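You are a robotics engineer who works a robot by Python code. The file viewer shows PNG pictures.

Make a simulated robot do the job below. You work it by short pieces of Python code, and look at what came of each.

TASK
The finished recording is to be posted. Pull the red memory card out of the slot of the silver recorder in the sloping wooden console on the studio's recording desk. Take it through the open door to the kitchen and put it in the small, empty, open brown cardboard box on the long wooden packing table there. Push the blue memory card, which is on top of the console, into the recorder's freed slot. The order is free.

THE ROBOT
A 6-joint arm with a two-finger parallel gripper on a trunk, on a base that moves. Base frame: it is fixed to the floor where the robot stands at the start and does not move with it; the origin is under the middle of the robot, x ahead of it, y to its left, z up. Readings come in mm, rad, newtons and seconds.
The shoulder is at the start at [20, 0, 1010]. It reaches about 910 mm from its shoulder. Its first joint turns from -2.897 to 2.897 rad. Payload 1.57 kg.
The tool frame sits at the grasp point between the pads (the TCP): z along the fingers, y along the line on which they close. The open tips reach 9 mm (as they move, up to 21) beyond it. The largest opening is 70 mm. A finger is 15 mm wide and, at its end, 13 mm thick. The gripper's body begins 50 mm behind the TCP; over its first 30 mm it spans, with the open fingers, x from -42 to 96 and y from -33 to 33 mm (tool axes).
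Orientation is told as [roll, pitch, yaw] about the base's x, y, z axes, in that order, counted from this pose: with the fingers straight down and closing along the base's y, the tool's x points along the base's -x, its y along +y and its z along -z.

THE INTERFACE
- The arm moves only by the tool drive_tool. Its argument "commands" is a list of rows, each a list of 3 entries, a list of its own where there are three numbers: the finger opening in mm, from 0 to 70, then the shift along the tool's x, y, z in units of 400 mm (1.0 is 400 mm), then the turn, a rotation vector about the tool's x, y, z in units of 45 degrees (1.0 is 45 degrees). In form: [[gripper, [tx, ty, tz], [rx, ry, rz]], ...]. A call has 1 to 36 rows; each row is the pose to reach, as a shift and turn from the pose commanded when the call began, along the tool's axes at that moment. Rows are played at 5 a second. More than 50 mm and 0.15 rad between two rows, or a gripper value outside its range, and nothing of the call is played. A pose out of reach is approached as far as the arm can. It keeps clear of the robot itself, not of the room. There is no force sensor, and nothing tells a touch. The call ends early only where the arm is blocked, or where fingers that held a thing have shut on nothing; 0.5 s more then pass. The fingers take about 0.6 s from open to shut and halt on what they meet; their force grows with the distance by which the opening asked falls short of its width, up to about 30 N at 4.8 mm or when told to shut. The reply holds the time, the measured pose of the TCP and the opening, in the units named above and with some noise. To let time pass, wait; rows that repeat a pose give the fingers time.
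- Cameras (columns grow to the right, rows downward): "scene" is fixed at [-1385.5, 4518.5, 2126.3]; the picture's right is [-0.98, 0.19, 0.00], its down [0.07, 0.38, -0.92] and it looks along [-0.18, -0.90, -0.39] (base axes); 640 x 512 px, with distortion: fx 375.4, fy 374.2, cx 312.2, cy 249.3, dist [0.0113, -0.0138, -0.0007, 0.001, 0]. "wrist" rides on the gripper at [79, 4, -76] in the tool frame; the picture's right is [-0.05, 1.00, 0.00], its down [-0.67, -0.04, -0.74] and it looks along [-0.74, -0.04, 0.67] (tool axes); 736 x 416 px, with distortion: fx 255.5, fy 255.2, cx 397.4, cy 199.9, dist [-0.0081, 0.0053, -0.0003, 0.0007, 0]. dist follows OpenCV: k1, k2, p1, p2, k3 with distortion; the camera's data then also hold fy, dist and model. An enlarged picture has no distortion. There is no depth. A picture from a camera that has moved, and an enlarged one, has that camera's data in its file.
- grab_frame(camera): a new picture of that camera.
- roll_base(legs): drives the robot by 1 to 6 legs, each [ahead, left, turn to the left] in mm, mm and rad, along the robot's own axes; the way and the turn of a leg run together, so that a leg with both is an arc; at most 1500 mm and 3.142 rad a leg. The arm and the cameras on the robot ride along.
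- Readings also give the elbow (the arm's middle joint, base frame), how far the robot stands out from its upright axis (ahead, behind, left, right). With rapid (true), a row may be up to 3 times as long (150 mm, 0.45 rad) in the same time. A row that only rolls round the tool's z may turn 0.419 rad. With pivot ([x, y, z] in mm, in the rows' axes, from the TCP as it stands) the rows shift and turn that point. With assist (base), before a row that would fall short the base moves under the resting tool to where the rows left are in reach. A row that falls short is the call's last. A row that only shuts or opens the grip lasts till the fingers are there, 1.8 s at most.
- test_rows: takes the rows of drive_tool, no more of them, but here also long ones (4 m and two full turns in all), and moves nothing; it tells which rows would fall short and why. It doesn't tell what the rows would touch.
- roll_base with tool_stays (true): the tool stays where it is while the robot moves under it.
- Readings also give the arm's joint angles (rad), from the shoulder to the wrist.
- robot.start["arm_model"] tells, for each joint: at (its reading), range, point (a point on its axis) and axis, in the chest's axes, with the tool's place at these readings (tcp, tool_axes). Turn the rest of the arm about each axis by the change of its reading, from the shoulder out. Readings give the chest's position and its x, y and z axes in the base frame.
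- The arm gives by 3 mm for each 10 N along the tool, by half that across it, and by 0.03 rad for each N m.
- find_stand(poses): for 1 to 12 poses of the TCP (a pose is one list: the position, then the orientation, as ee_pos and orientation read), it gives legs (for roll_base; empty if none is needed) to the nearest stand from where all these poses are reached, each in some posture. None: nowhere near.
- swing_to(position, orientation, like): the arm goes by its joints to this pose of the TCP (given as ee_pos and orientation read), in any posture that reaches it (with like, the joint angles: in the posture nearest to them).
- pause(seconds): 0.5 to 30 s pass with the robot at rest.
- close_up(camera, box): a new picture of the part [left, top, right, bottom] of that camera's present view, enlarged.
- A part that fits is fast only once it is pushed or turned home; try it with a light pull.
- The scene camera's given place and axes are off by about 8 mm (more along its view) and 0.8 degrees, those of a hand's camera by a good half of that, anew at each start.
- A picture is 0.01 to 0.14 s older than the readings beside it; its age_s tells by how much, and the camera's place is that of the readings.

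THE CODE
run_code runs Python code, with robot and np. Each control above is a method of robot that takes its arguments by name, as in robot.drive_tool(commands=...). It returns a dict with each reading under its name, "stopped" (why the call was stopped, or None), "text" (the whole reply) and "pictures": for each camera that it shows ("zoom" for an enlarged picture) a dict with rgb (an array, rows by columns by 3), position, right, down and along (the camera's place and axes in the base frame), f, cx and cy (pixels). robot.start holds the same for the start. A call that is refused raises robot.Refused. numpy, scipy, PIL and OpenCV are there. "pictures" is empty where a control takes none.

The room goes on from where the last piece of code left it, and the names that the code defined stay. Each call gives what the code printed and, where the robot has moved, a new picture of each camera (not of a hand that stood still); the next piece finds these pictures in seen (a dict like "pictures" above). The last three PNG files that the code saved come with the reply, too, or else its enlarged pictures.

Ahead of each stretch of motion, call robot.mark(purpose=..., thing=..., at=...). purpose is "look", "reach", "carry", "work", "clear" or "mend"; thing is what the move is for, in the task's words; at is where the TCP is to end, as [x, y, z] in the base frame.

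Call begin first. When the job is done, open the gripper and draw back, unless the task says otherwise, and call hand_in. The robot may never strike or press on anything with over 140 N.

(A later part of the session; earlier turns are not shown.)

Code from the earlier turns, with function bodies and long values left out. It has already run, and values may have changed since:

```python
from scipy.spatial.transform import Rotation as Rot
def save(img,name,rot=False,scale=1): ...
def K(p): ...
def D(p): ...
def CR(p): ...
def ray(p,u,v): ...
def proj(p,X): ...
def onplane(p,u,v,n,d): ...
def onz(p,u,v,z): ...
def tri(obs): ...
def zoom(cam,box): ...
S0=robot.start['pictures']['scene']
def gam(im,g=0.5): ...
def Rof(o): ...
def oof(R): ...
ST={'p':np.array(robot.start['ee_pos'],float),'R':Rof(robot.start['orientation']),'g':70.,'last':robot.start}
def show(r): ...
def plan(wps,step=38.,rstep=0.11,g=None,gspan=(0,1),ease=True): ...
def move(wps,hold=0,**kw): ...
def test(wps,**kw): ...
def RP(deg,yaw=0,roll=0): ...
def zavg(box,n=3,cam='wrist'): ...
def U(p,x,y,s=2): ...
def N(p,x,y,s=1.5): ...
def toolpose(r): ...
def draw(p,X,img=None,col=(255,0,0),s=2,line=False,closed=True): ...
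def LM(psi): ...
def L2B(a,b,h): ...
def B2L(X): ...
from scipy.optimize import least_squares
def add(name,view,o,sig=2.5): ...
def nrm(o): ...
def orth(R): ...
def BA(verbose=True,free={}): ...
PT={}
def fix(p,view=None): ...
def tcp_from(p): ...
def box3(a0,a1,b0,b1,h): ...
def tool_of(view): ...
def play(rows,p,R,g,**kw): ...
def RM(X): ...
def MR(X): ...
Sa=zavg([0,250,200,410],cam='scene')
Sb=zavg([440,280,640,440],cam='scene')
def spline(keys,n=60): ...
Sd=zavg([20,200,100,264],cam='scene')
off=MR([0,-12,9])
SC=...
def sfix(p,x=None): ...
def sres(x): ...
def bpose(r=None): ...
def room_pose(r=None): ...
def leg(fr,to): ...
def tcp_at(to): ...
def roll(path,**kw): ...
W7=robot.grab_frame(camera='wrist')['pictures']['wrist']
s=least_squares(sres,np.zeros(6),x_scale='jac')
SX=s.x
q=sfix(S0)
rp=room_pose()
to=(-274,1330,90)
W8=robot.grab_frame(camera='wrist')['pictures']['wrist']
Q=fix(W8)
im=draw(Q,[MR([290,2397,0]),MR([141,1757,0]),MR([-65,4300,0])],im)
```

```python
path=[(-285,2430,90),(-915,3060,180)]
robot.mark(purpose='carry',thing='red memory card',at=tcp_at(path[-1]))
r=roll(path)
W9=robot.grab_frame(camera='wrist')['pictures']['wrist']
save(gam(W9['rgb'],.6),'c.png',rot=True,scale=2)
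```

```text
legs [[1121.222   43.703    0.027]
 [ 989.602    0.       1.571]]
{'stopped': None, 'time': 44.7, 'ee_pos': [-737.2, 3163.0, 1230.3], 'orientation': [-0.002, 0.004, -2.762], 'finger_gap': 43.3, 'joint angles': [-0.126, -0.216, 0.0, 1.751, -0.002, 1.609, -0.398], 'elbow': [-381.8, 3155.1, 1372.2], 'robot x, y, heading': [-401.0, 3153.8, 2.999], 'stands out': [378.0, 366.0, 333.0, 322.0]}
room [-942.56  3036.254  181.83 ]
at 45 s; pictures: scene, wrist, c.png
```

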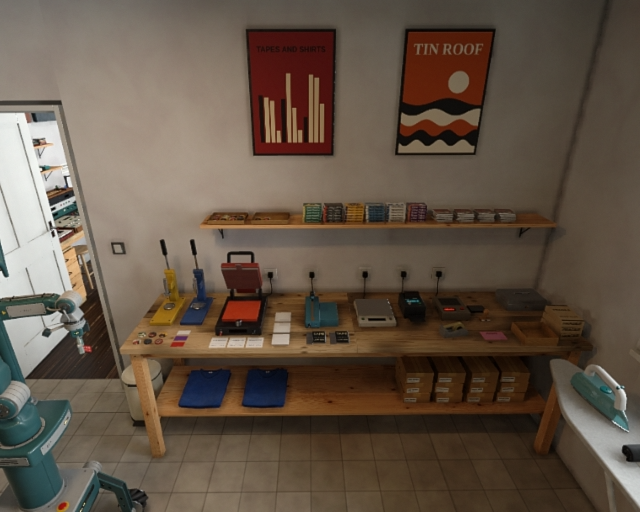

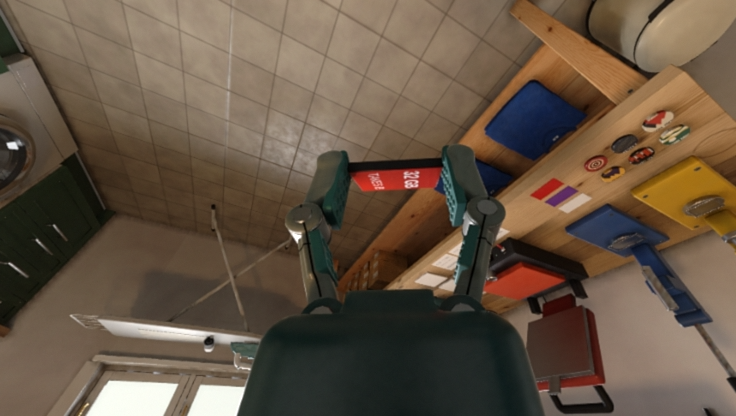

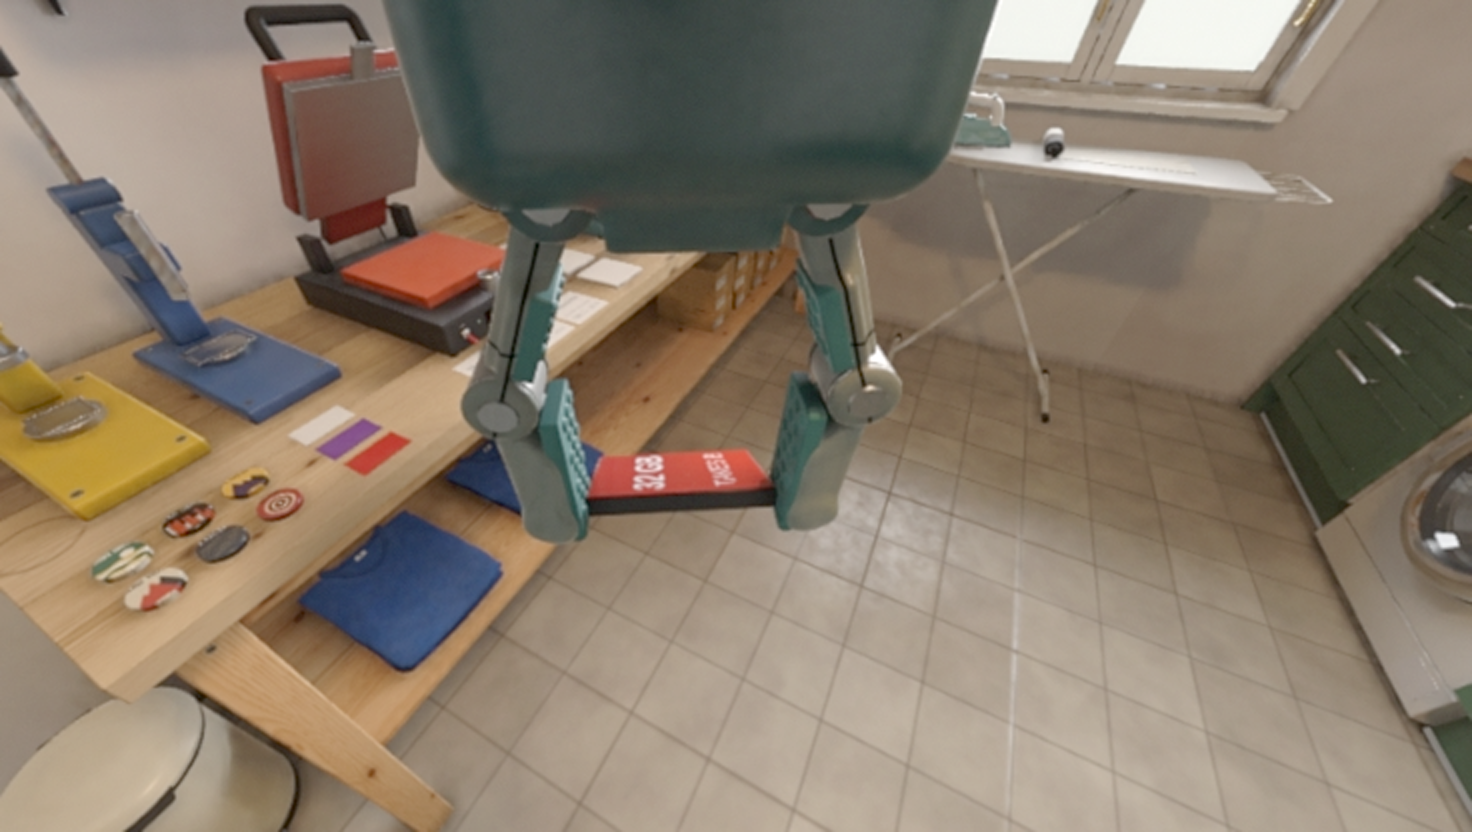

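```python
Q=fix(W9);qa=sfix(Sa);qb=sfix(Sb);q=sfix(S0)
for n,a,b in [('badge',(280,504),(1016,581)),('redstk',(362,474),(1089,615)),('redstk2',(411,441),(1174,614)),('white',(289,436),(1146,512))]:
    X,e=tri([U(Q,*a),N(qa,*b,2)]);print(n,RM(X),e)
X,e=tri([U(Q,1010,145),N(qb,1199,968,2)]);print('iron tip',RM(X),e);zb=X[2]
for n,c in {'foot1':(1045,420),'foot1b':(1046,372),'foot2':(897,337),'leg':(453,810),'washer':(1316,533)}.items(): print(n,RM(onz(*U(Q,*c),0)))
for zt in (840,850,860):
  print(zt,[(n,RM(onz(*N(qb,*c,2),zt))[:2].round().tolist()) for n,c in [('FLb',(536,418)),('FRb',(741,419)),('BLb',(450,315)),('frag',(757,377)),('tblFR',(972,421))]])
for n,c in [('boardtip',(720,503)),('boardL',(693,530)),('boardL1',(725,680)),('boardL2',(770,820)),('boardL3',(900,1010))]: print(n,RM(onz(*N(qb,*c,2),zb)))
```

```text
badge [-1321.801  2465.214   868.984] [0.71, 0.71]
redstk [-1396.558  2500.63    862.101] [3.15, 3.15]
redstk2 [-1467.33   2497.405   857.913] [1.35, 1.35]
white [-1398.141  2353.463   861.762] [0.32, 0.32]
iron tip [-3427.223  3105.247   880.835] [0.87, 0.87]
foot1 [-3237.571  3583.398     0.   ]
foot1b [-3610.643  3588.471     0.   ]
foot2 [-3597.09   2952.019     0.   ]
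leg [-1220.358  2486.098     0.   ]
washer [-3021.3    4328.858     0.   ]
840 [('FLb', [-3347.0, 2488.0]), ('FRb', [-3525.0, 2492.0]), ('BLb', [-3350.0, 2332.0]), ('frag', [-3577.0, 2431.0]), ('tblFR', [-3726.0, 2497.0])]
850 [('FLb', [-3337.0, 2502.0]), ('FRb', [-3515.0, 2505.0]), ('BLb', [-3340.0, 2346.0]), ('frag', [-3566.0, 2445.0]), ('tblFR', [-3713.0, 2510.0])]
860 [('FLb', [-3328.0, 2515.0]), ('FRb', [-3504.0, 2518.0]), ('BLb', [-3331.0, 2361.0]), ('frag', [-3555.0, 2459.0]), ('tblFR', [-3701.0, 2523.0])]
boardtip [-3397.562  2654.866   880.835]
boardL [-3356.256  2687.369   880.835]
boardL1 [-3281.209  2852.09    880.835]
boardL2 [-3231.623  2983.508   880.835]
boardL3 [-3217.083  3135.305   880.835]
at 45 s; pictures: none, as the robot has not moved
```

```python
path=[(-2400,2940,180)]
robot.mark(purpose='carry',thing='red memory card',at=tcp_at(path[-1]))
r=roll(path)
W10=robot.grab_frame(camera='wrist')['pictures']['wrist']
save(gam(W10['rgb'],.6),'c.png',rot=True,scale=2)
Se=zavg([240,190,640,512],cam='scene');save(gam(Se['rgb'],.6),'a.png',scale=2)
```

```text
legs [[1458.854   72.97    -0.032]]
{'stopped': None, 'time': 52.0, 'ee_pos': [-2186.4, 3347.9, 1230.7], 'orientation': [-0.002, 0.004, -2.81], 'finger_gap': 43.3, 'joint angles': [-0.126, -0.216, 0.0, 1.751, -0.002, 1.609, -0.398], 'elbow': [-1831.5, 3325.8, 1372.6], 'robot x, y, heading': [-1853.7, 3321.7, 2.946], 'stands out': [378.0, 374.0, 331.0, 318.0]}
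room [-2402.345  2949.344   178.793]
at 52 s; pictures: scene, wrist, c.png, a.png
```

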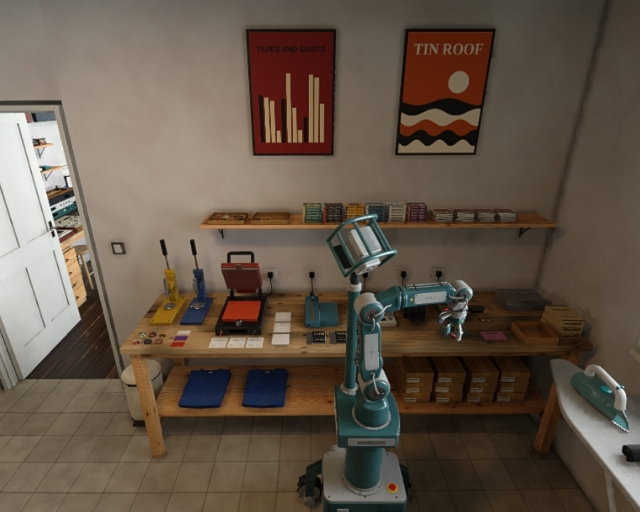

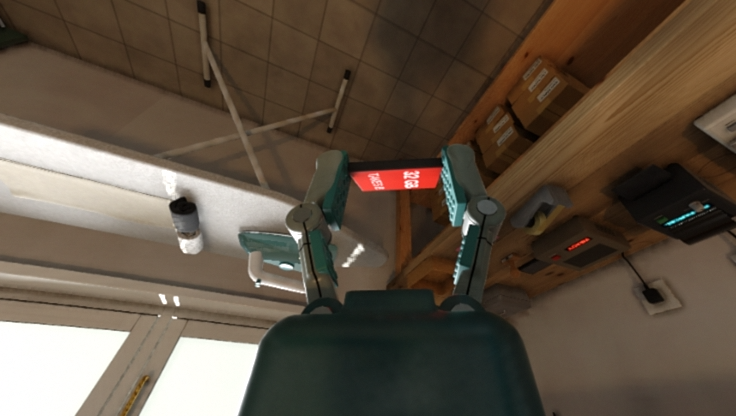

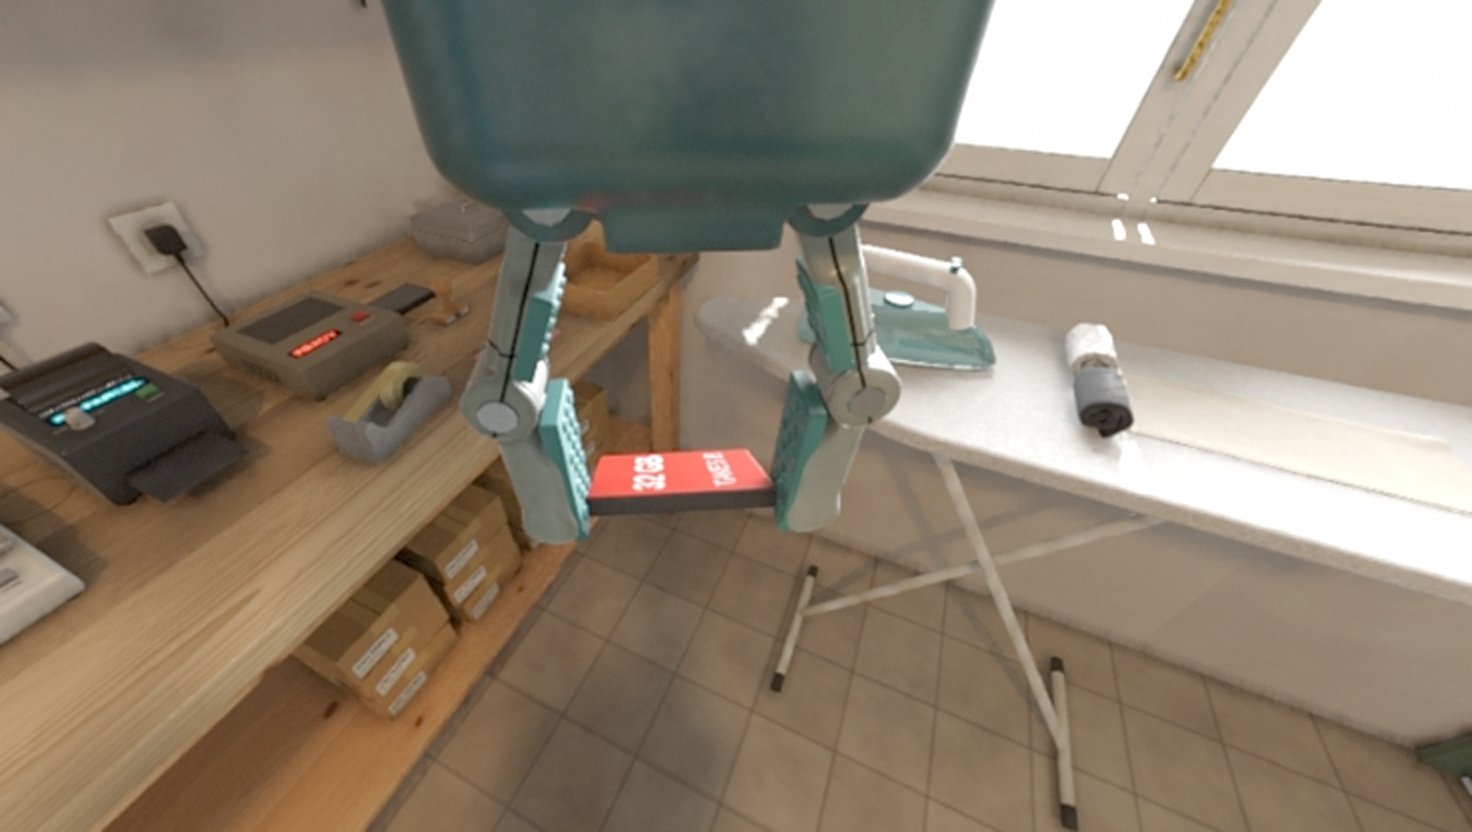

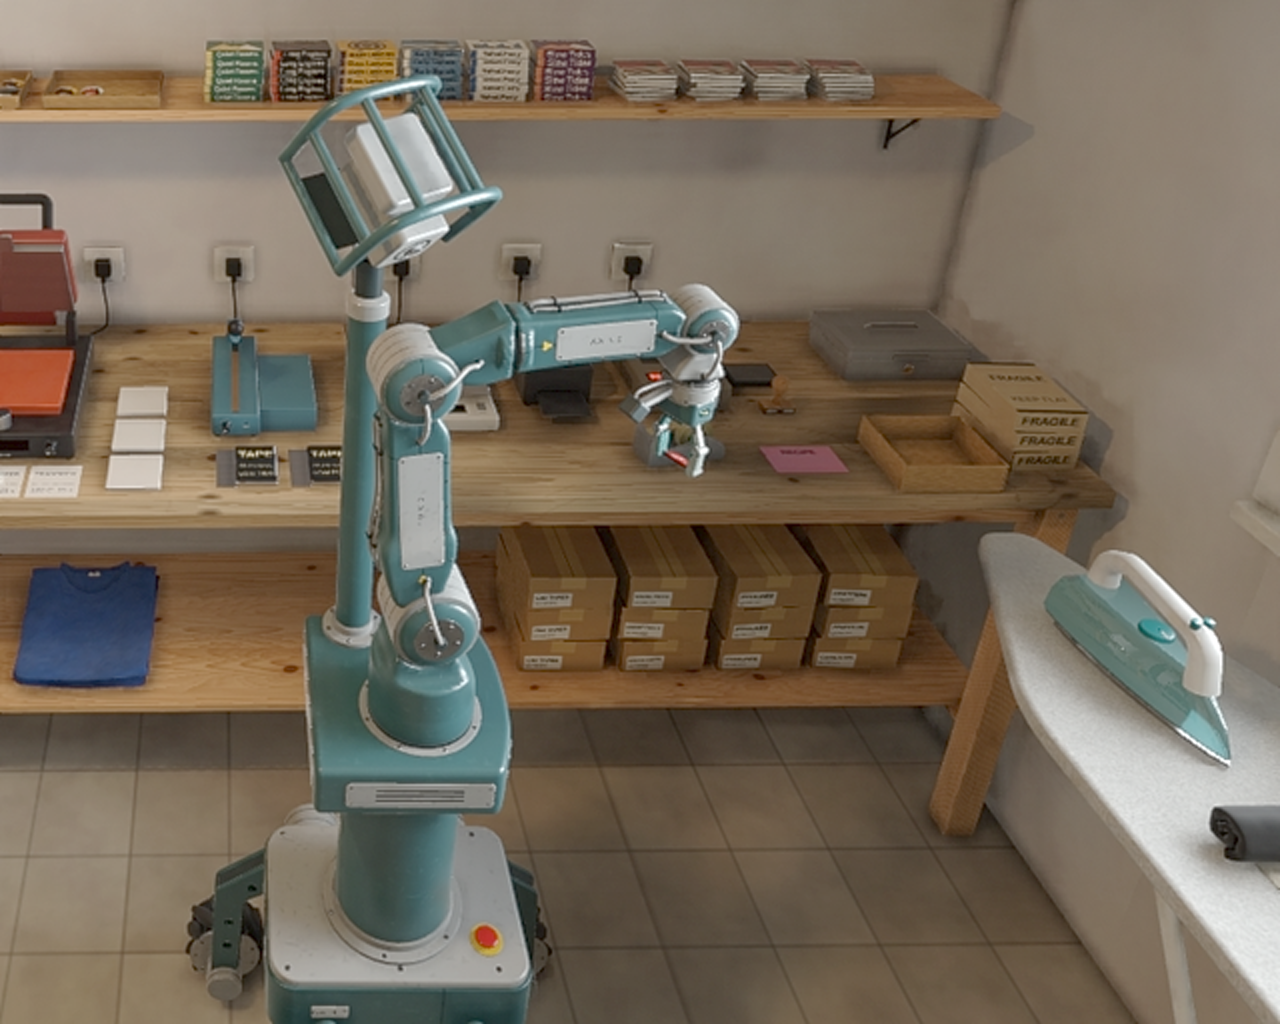

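```python
Q=fix(W10)
for n,c in {'foot':(776,691),'foot2':(1070,828)}.items(): print(n,RM(onz(*U(Q,*c),5)))
for n,a,b in [('boxFLb',(606,321),(536,418)),('irontip',(994,366),(1199,968)),('redbtn',(360,316),(142,182))]:
    X,e=tri([U(Q,*a),N(qb,*b,2)]);print(n,RM(X),e)
print('edge',RM(onz(*U(Q,105,831),820)),RM(onz(*U(Q,490,465),820)),'board',RM(onz(*U(Q,950,450),870)),RM(onz(*U(Q,870,420),870)))
Z10=zavg([410,245,480,300]);save(gam(Z10['rgb'],.5),'a.png',rot=True,scale=2)
for yaw,pit in [(220,0),(250,-8),(270,-10)]:
    print(robot.find_stand(poses=[[*map(float,MR([-3400,2445,897])),*map(float,oof(RP(pit,yaw-10)))]])['text'])
```

```text
foot [-3219.393  2955.459     5.   ]
foot2 [-3220.117  3578.164     5.   ]
boxFLb [-3350.722  2482.477   835.337] [0.29, 0.29]
irontip [-3427.533  3105.136   876.992] [2.12, 2.12]
redbtn [-3113.562  2168.48    888.677] [2.12, 2.12]
edge [-2555.905  2523.44    820.   ] [-2984.214  2525.108   820.   ] board [-3213.973  3060.641   870.   ] [-3229.395  2961.942   870.   ]
legs: [[525.0, 150.0, 0.0]]
legs: [[600.0, 150.0, 0.0]]
legs: [[600.0, 150.0, 0.0]]
at 52 s; pictures: scene, wrist, a.png
```

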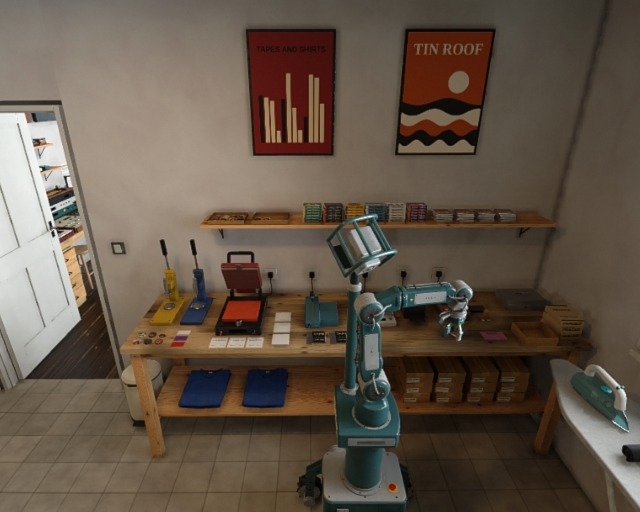

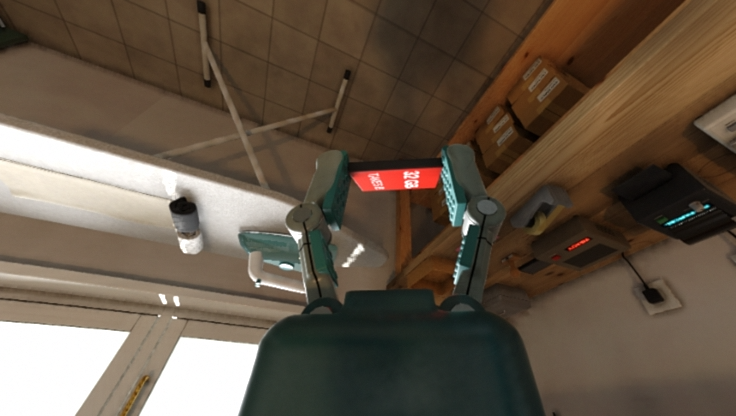

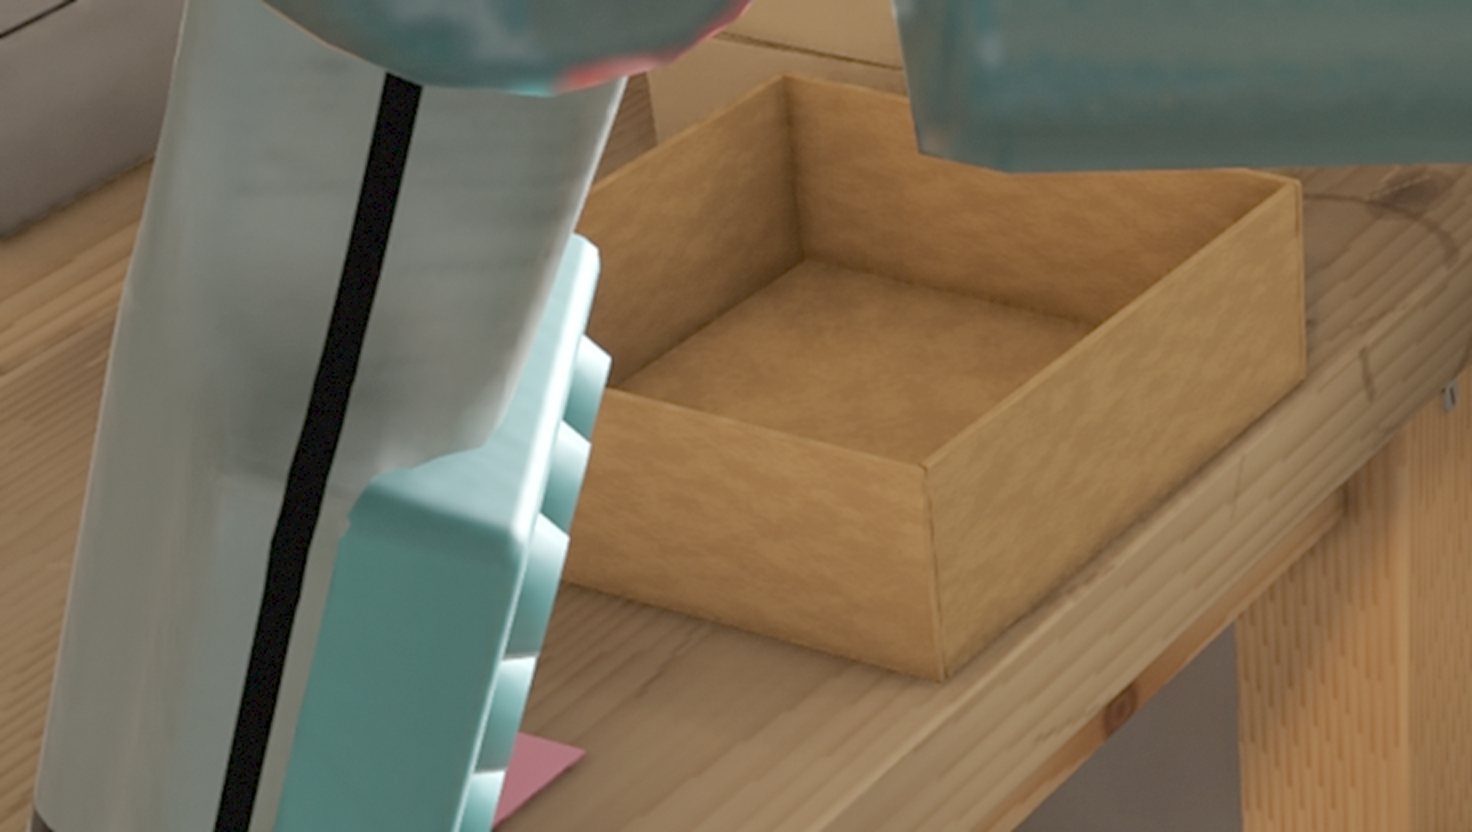

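```python
path=[(-2850,2865,180)]
robot.mark(purpose='carry',thing='red memory card',at=tcp_at(path[-1]))
r=roll(path)
Qz=fix(Z10)
for n,a,b in [('FLb',(944,681),(536,418)),('FLt',(925,467),(550,366)),('FRt',(1300,180),(754,367)),('FRb',(1304,376),(741,419)),('BRt',(782,75),(651,267))]:
    X,e=tri([U(Qz,*a),N(qb,*b,2)]);print(n,RM(X),e)
for yaw,pit in [(220,0),(220,-8),(230,-12)]:
    test([(MR([-3385,2460,1020]),RP(pit,yaw-10)),(MR([-3395,2450,895]),RP(pit,yaw-10))])
```

```text
legs [[446.75   89.055   0.021]]
{'stopped': None, 'time': 54.9, 'ee_pos': [-2656.9, 3334.9, 1229.6], 'orientation': [-0.001, 0.003, -2.786], 'finger_gap': 43.3, 'joint angles': [-0.124, -0.216, 0.0, 1.751, -0.002, 1.609, -0.4], 'elbow': [-2296.9, 3321.1, 1373.4], 'robot x, y, heading': [-2321.0, 3319.9, 2.976], 'stands out': [378.0, 372.0, 329.0, 322.0]}
room [-2862.233  2866.426   180.512]
FLb [-3344.348  2491.634   841.887] [0.55, 0.55]
FLt [-3344.656  2492.047   896.601] [0.41, 0.41]
FRt [-3516.925  2499.678   899.609] [0.45, 0.45]
FRb [-3520.943  2497.212   843.772] [0.35, 0.35]
BRt [-3520.463  2340.477   897.757] [0.42, 0.42]
every row is in reach
every row is in reach
every row is in reach
at 55 s; pictures: scene, wrist
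```

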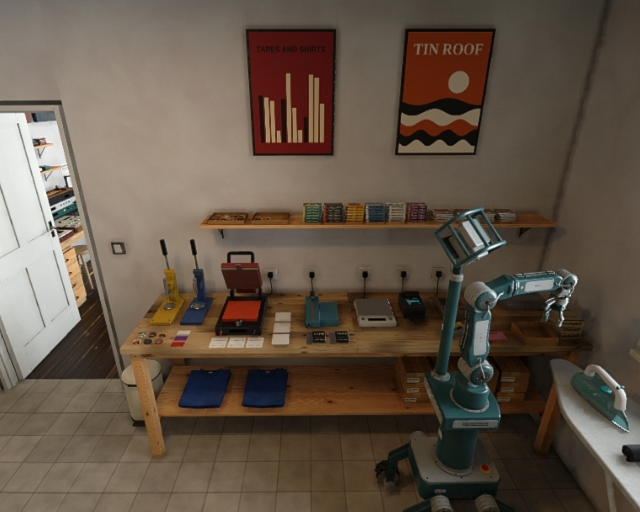

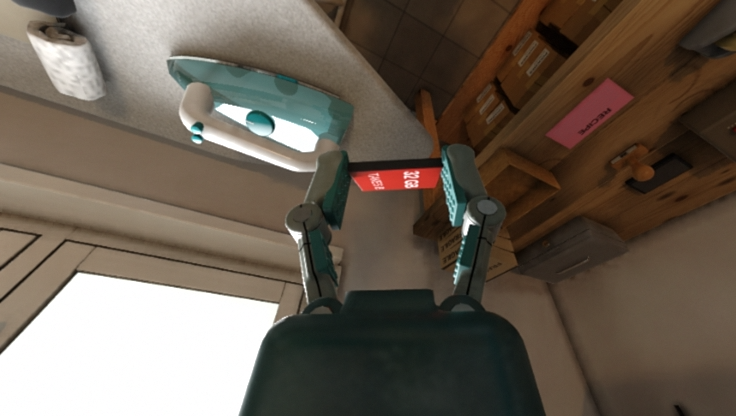

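```python
W11=robot.grab_frame(camera='wrist')['pictures']['wrist']
Z11=zavg([440,70,680,240])
tgt=MR([-3392,2448,985])
keys=[[*ST['p'],0,np.degrees(oof(ST['R'])[2])%360],[*MR([-3335,2570,1120]),-5,207],[*tgt,-8,210]]
robot.mark(purpose='carry',thing='red memory card',at=list(map(float,tgt)))
r=move(spline(keys),step=38)
W12=robot.grab_frame(camera='wrist')['pictures']['wrist']
save(gam(Z11['rgb'],.5),'a.png',rot=True,scale=2);save(gam(W12['rgb'],.6),'c.png',rot=True,scale=2)
Sf=zavg([490,280,590,360],cam='scene');save(gam(Sf['rgb'],.6),'b.png',scale=2)
```

```text
{'stopped': None, 'time': 58.9, 'ee_pos': [-2913.6, 2999.9, 988.5], 'orientation': [-0.002, 0.137, -2.616], 'finger_gap': 43.3, 'joint angles': [-0.677, 0.972, 0.0, 0.71, -0.002, 1.593, -0.016], 'elbow': [-2621.9, 3164.2, 1183.9], 'robot x, y, heading': [-2321.1, 3320.0, 2.976], 'stands out': [610.0, 372.0, 487.0, 322.0]}
at 59 s; pictures: scene, wrist, a.png, c.png, b.png
```

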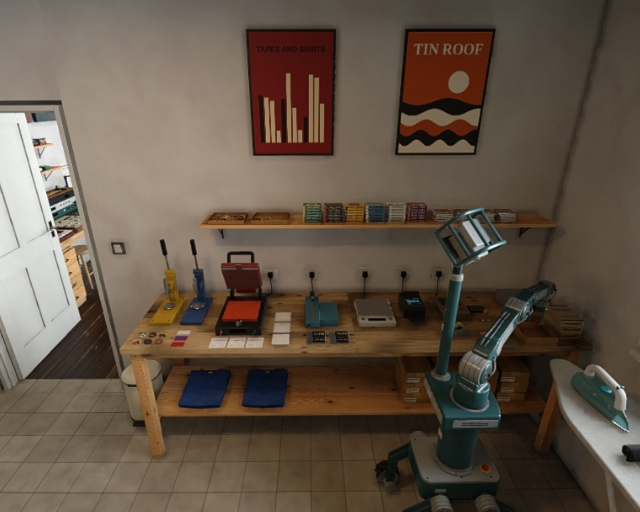

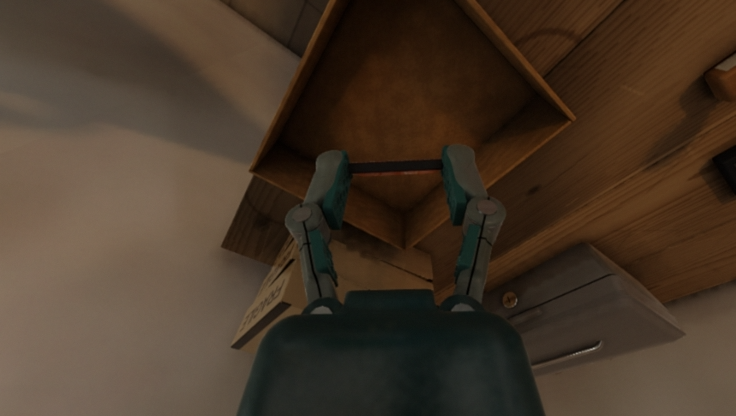

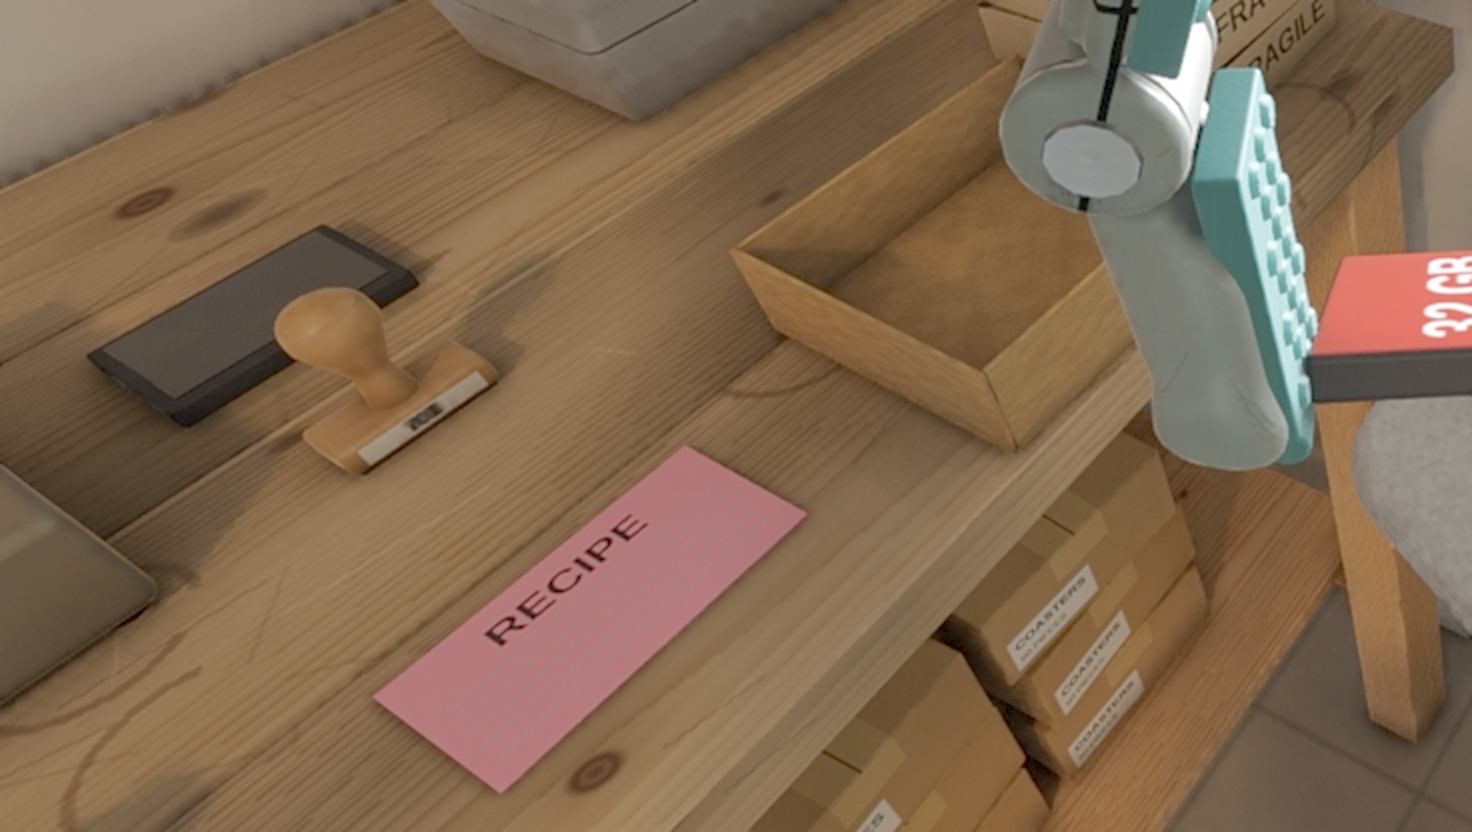

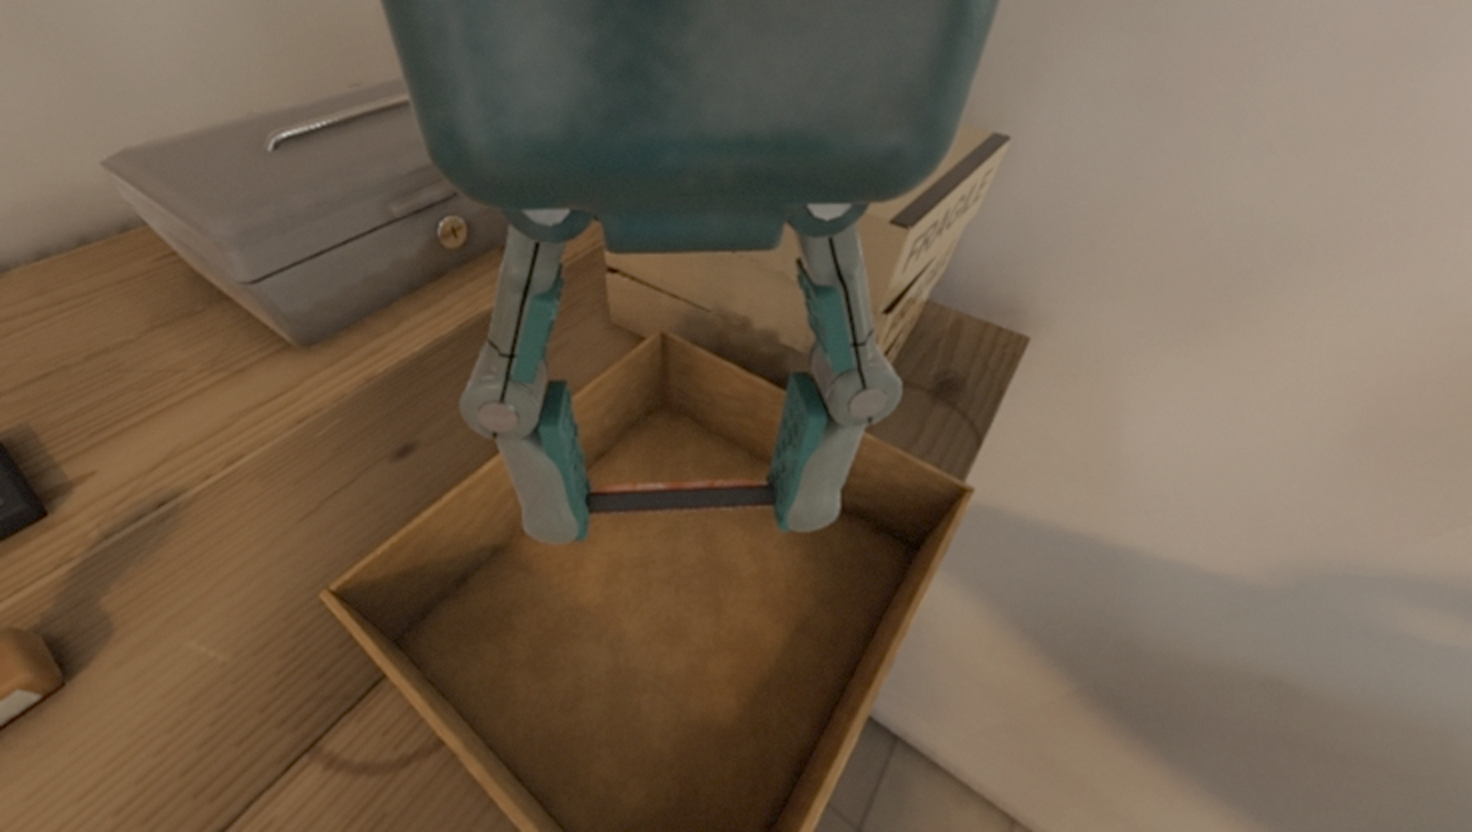

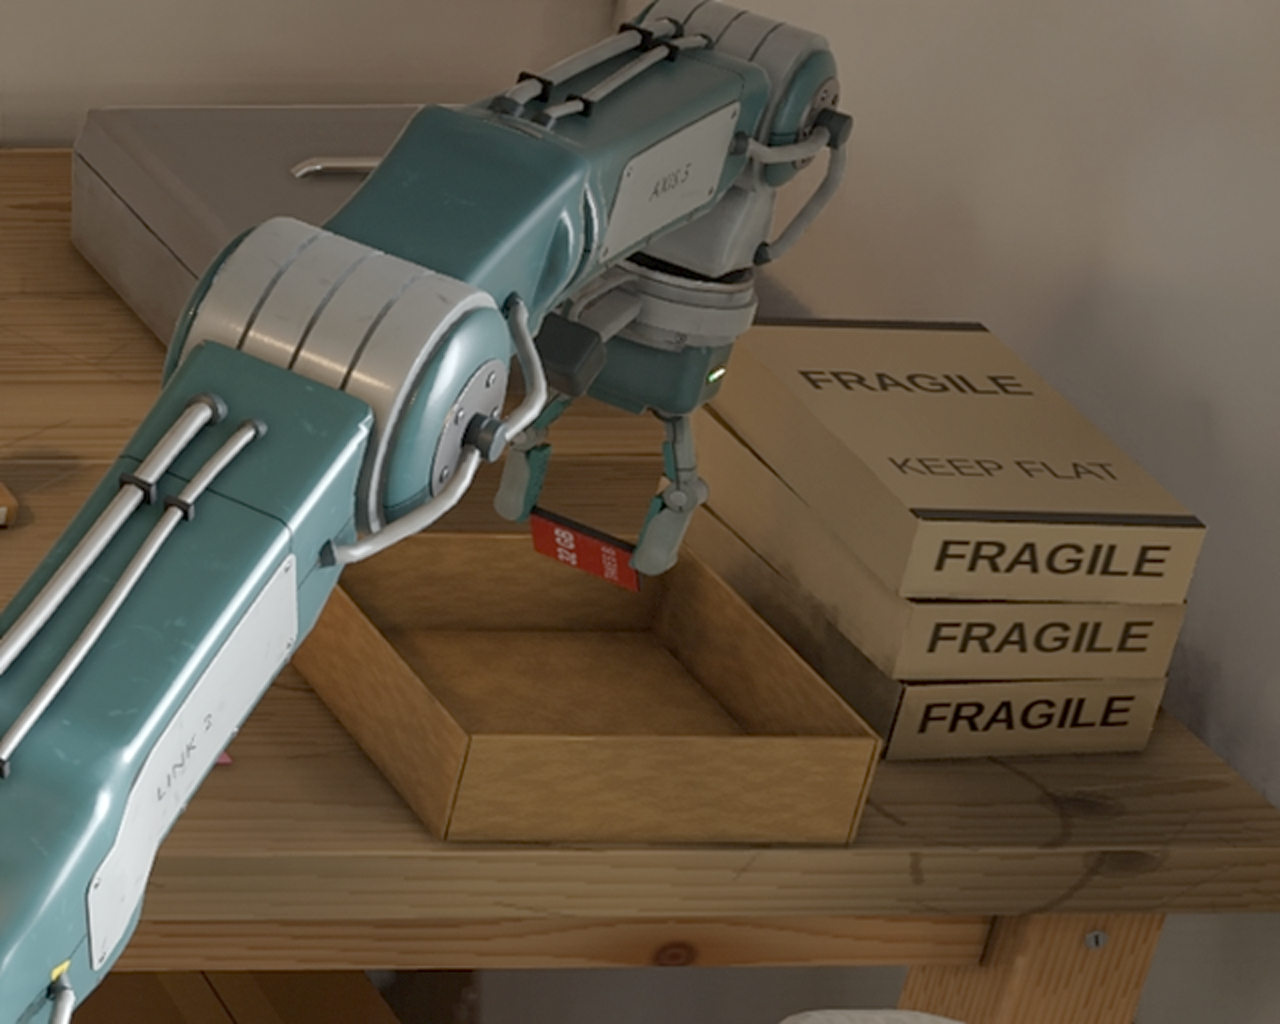

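```python
Q11=fix(Z11);Q12=fix(W12)
for n,ob in [('BLt',[U(Q11,732,252),U(Q12,322,595)]),('knot',[U(Q11,773,197),U(Q12,403,451)]),('cash',[U(Q11,637,120),U(Q12,301,346)]),('pad',[U(Q11,418,283),U(Q12,47,515)]),
 ('BRt',[U(Qz,782,75),U(Q12,663,333)]),('BRin',[U(Qz,805,258),U(Q12,665,405)]),('FRt',[U(Qz,1300,180),U(Q12,972,489)]),('FLb',[U(Qz,944,681),U(Q11,1015,453)]),('FLt',[U(Qz,925,467),U(Q11,984,372)])]:
    X,e=tri(ob);print(n,RM(X),e)
print(RM(r['ee_pos']),RM(ST['p']),RM(tcp_from(W12)[0]))
```

```text
BLt [-3321.593  2357.022   912.648] [0.2, 0.2]
knot [-3383.326  2278.969   864.747] [0.36, 0.36]
cash [-3395.981  2148.818   860.245] [0.49, 0.49]
pad [-3261.772  2176.422   862.466] [0.77, 0.77]
BRt [-3493.493  2361.18    911.149] [1.41, 1.41]
BRin [-3490.768  2363.873   862.906] [1.61, 1.61]
FRt [-3491.349  2513.378   911.369] [0.0, 0.0]
FLb [-3320.009  2507.868   858.052] [0.33, 0.33]
FLt [-3322.346  2507.114   909.656] [0.1, 0.1]
[-3390.263  2448.383   988.5  ] [-3392.  2448.   985.] [-3389.22   2448.494   989.077]
at 59 s; pictures: none, as the robot has not moved
```

```python
tgt=ST['p']+MR([-3,-4,-88.5])
robot.mark(purpose='carry',thing='red memory card',at=list(map(float,tgt)))
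r=move([(tgt,RP(12,210))],step=16,rstep=.07)
W13=robot.grab_frame(camera='wrist')['pictures']['wrist']
save(gam(W13['rgb'],.6),'c.png',rot=True,scale=2)
Sf=zavg([490,280,590,360],cam='scene');save(gam(Sf['rgb'],.6),'b.png',scale=2)
```

```text
{'stopped': None, 'time': 60.8, 'ee_pos': [-2917.3, 2995.6, 899.1], 'orientation': [0.001, -0.204, -2.615], 'finger_gap': 43.3, 'joint angles': [-0.679, 0.819, 0.0, 1.265, 0.007, 0.852, -0.017], 'elbow': [-2592.5, 3178.5, 1228.6], 'robot x, y, heading': [-2321.1, 3319.9, 2.976], 'stands out': [572.0, 372.0, 458.0, 322.0]}
at 61 s; pictures: scene, wrist, c.png, b.png
```

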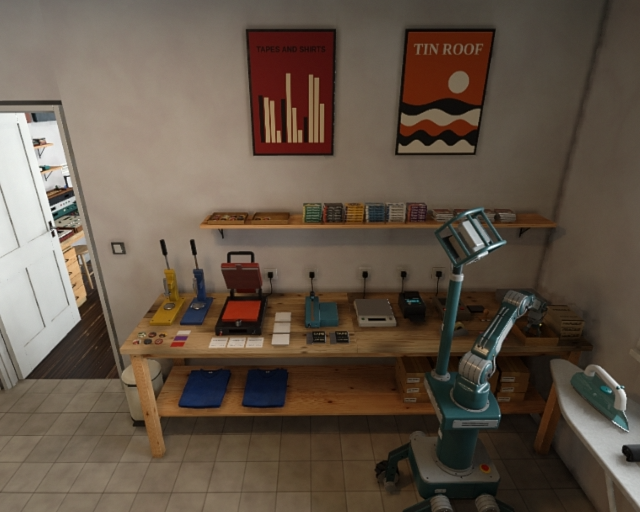

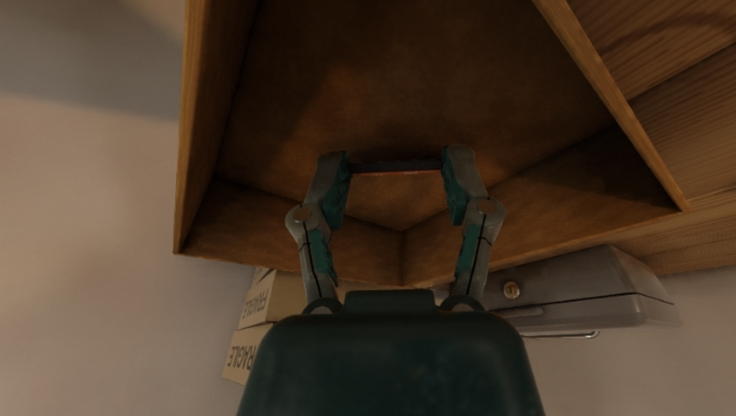

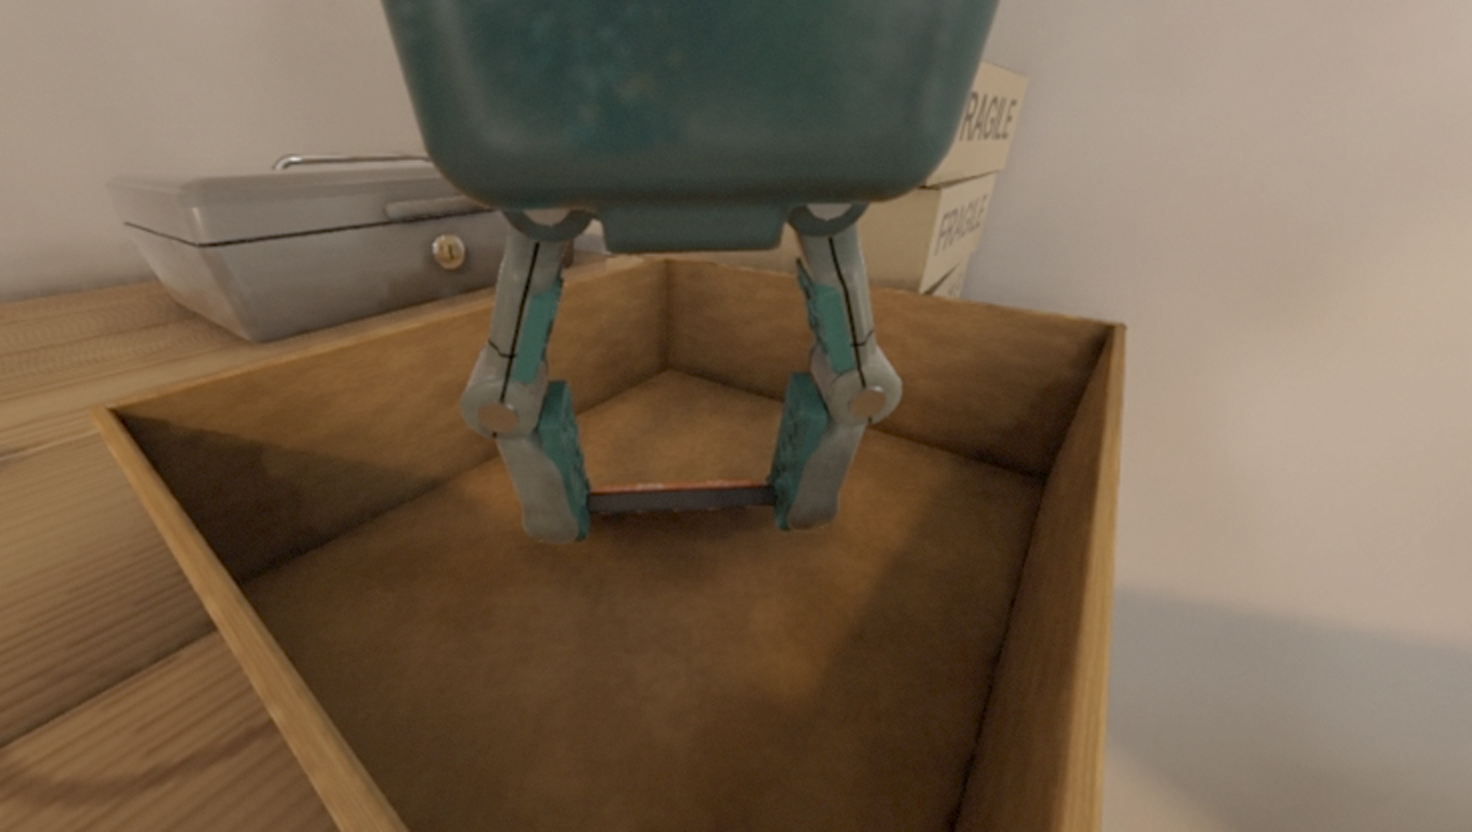

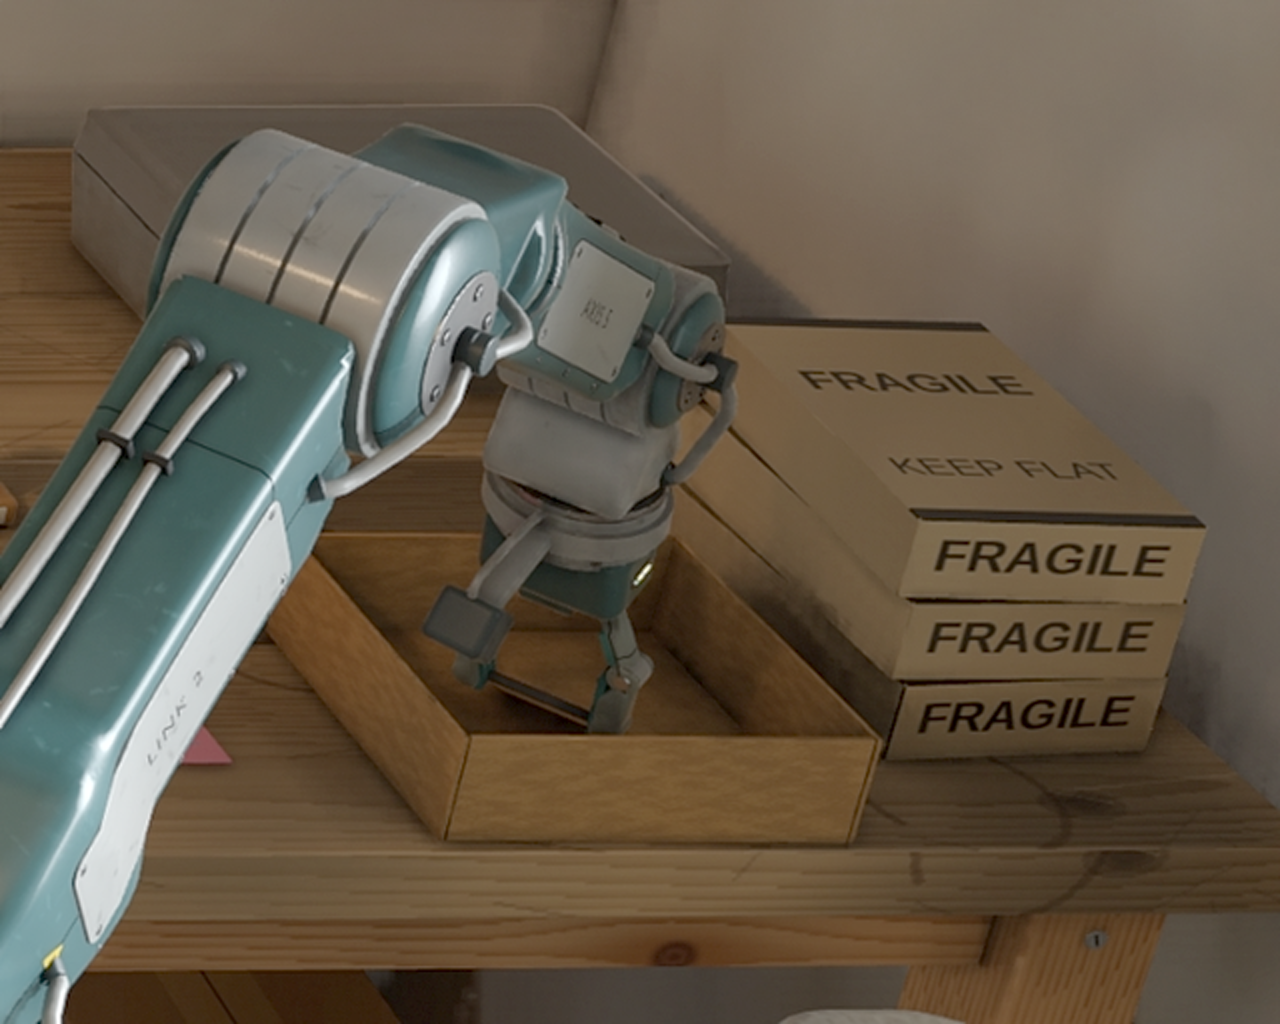

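```python
Q13=fix(W13);print(RM(tri([U(Q12,665,405),U(Q13,669,369)])[0]),RM(tri([U(Q12,301,346),U(Q13,254,343)])[0]))
robot.mark(purpose='clear',thing='red memory card',at=list(map(float,ST['p'])))
r=play([[54.,[0,0,0],[0,0,0]]],ST['p'],ST['R'],54.)
W14=robot.grab_frame(camera='wrist')['pictures']['wrist']
save(gam(W14['rgb'],.6),'c.png',rot=True,scale=2)
```

```text
[-3490.785  2364.604   863.147] [-3394.993  2149.127   860.104]
{'stopped': None, 'time': 61.3, 'ee_pos': [-2917.3, 2996.0, 898.9], 'orientation': [-0.006, -0.21, -2.613], 'finger_gap': 54.1, 'joint angles': [-0.681, 0.815, 0.0, 1.272, -0.002, 0.841, -0.012], 'elbow': [-2591.9, 3179.3, 1230.2], 'robot x, y, heading': [-2321.1, 3319.9, 2.976], 'stands out': [571.0, 372.0, 458.0, 322.0]}
at 61 s; pictures: scene, wrist, c.png
```

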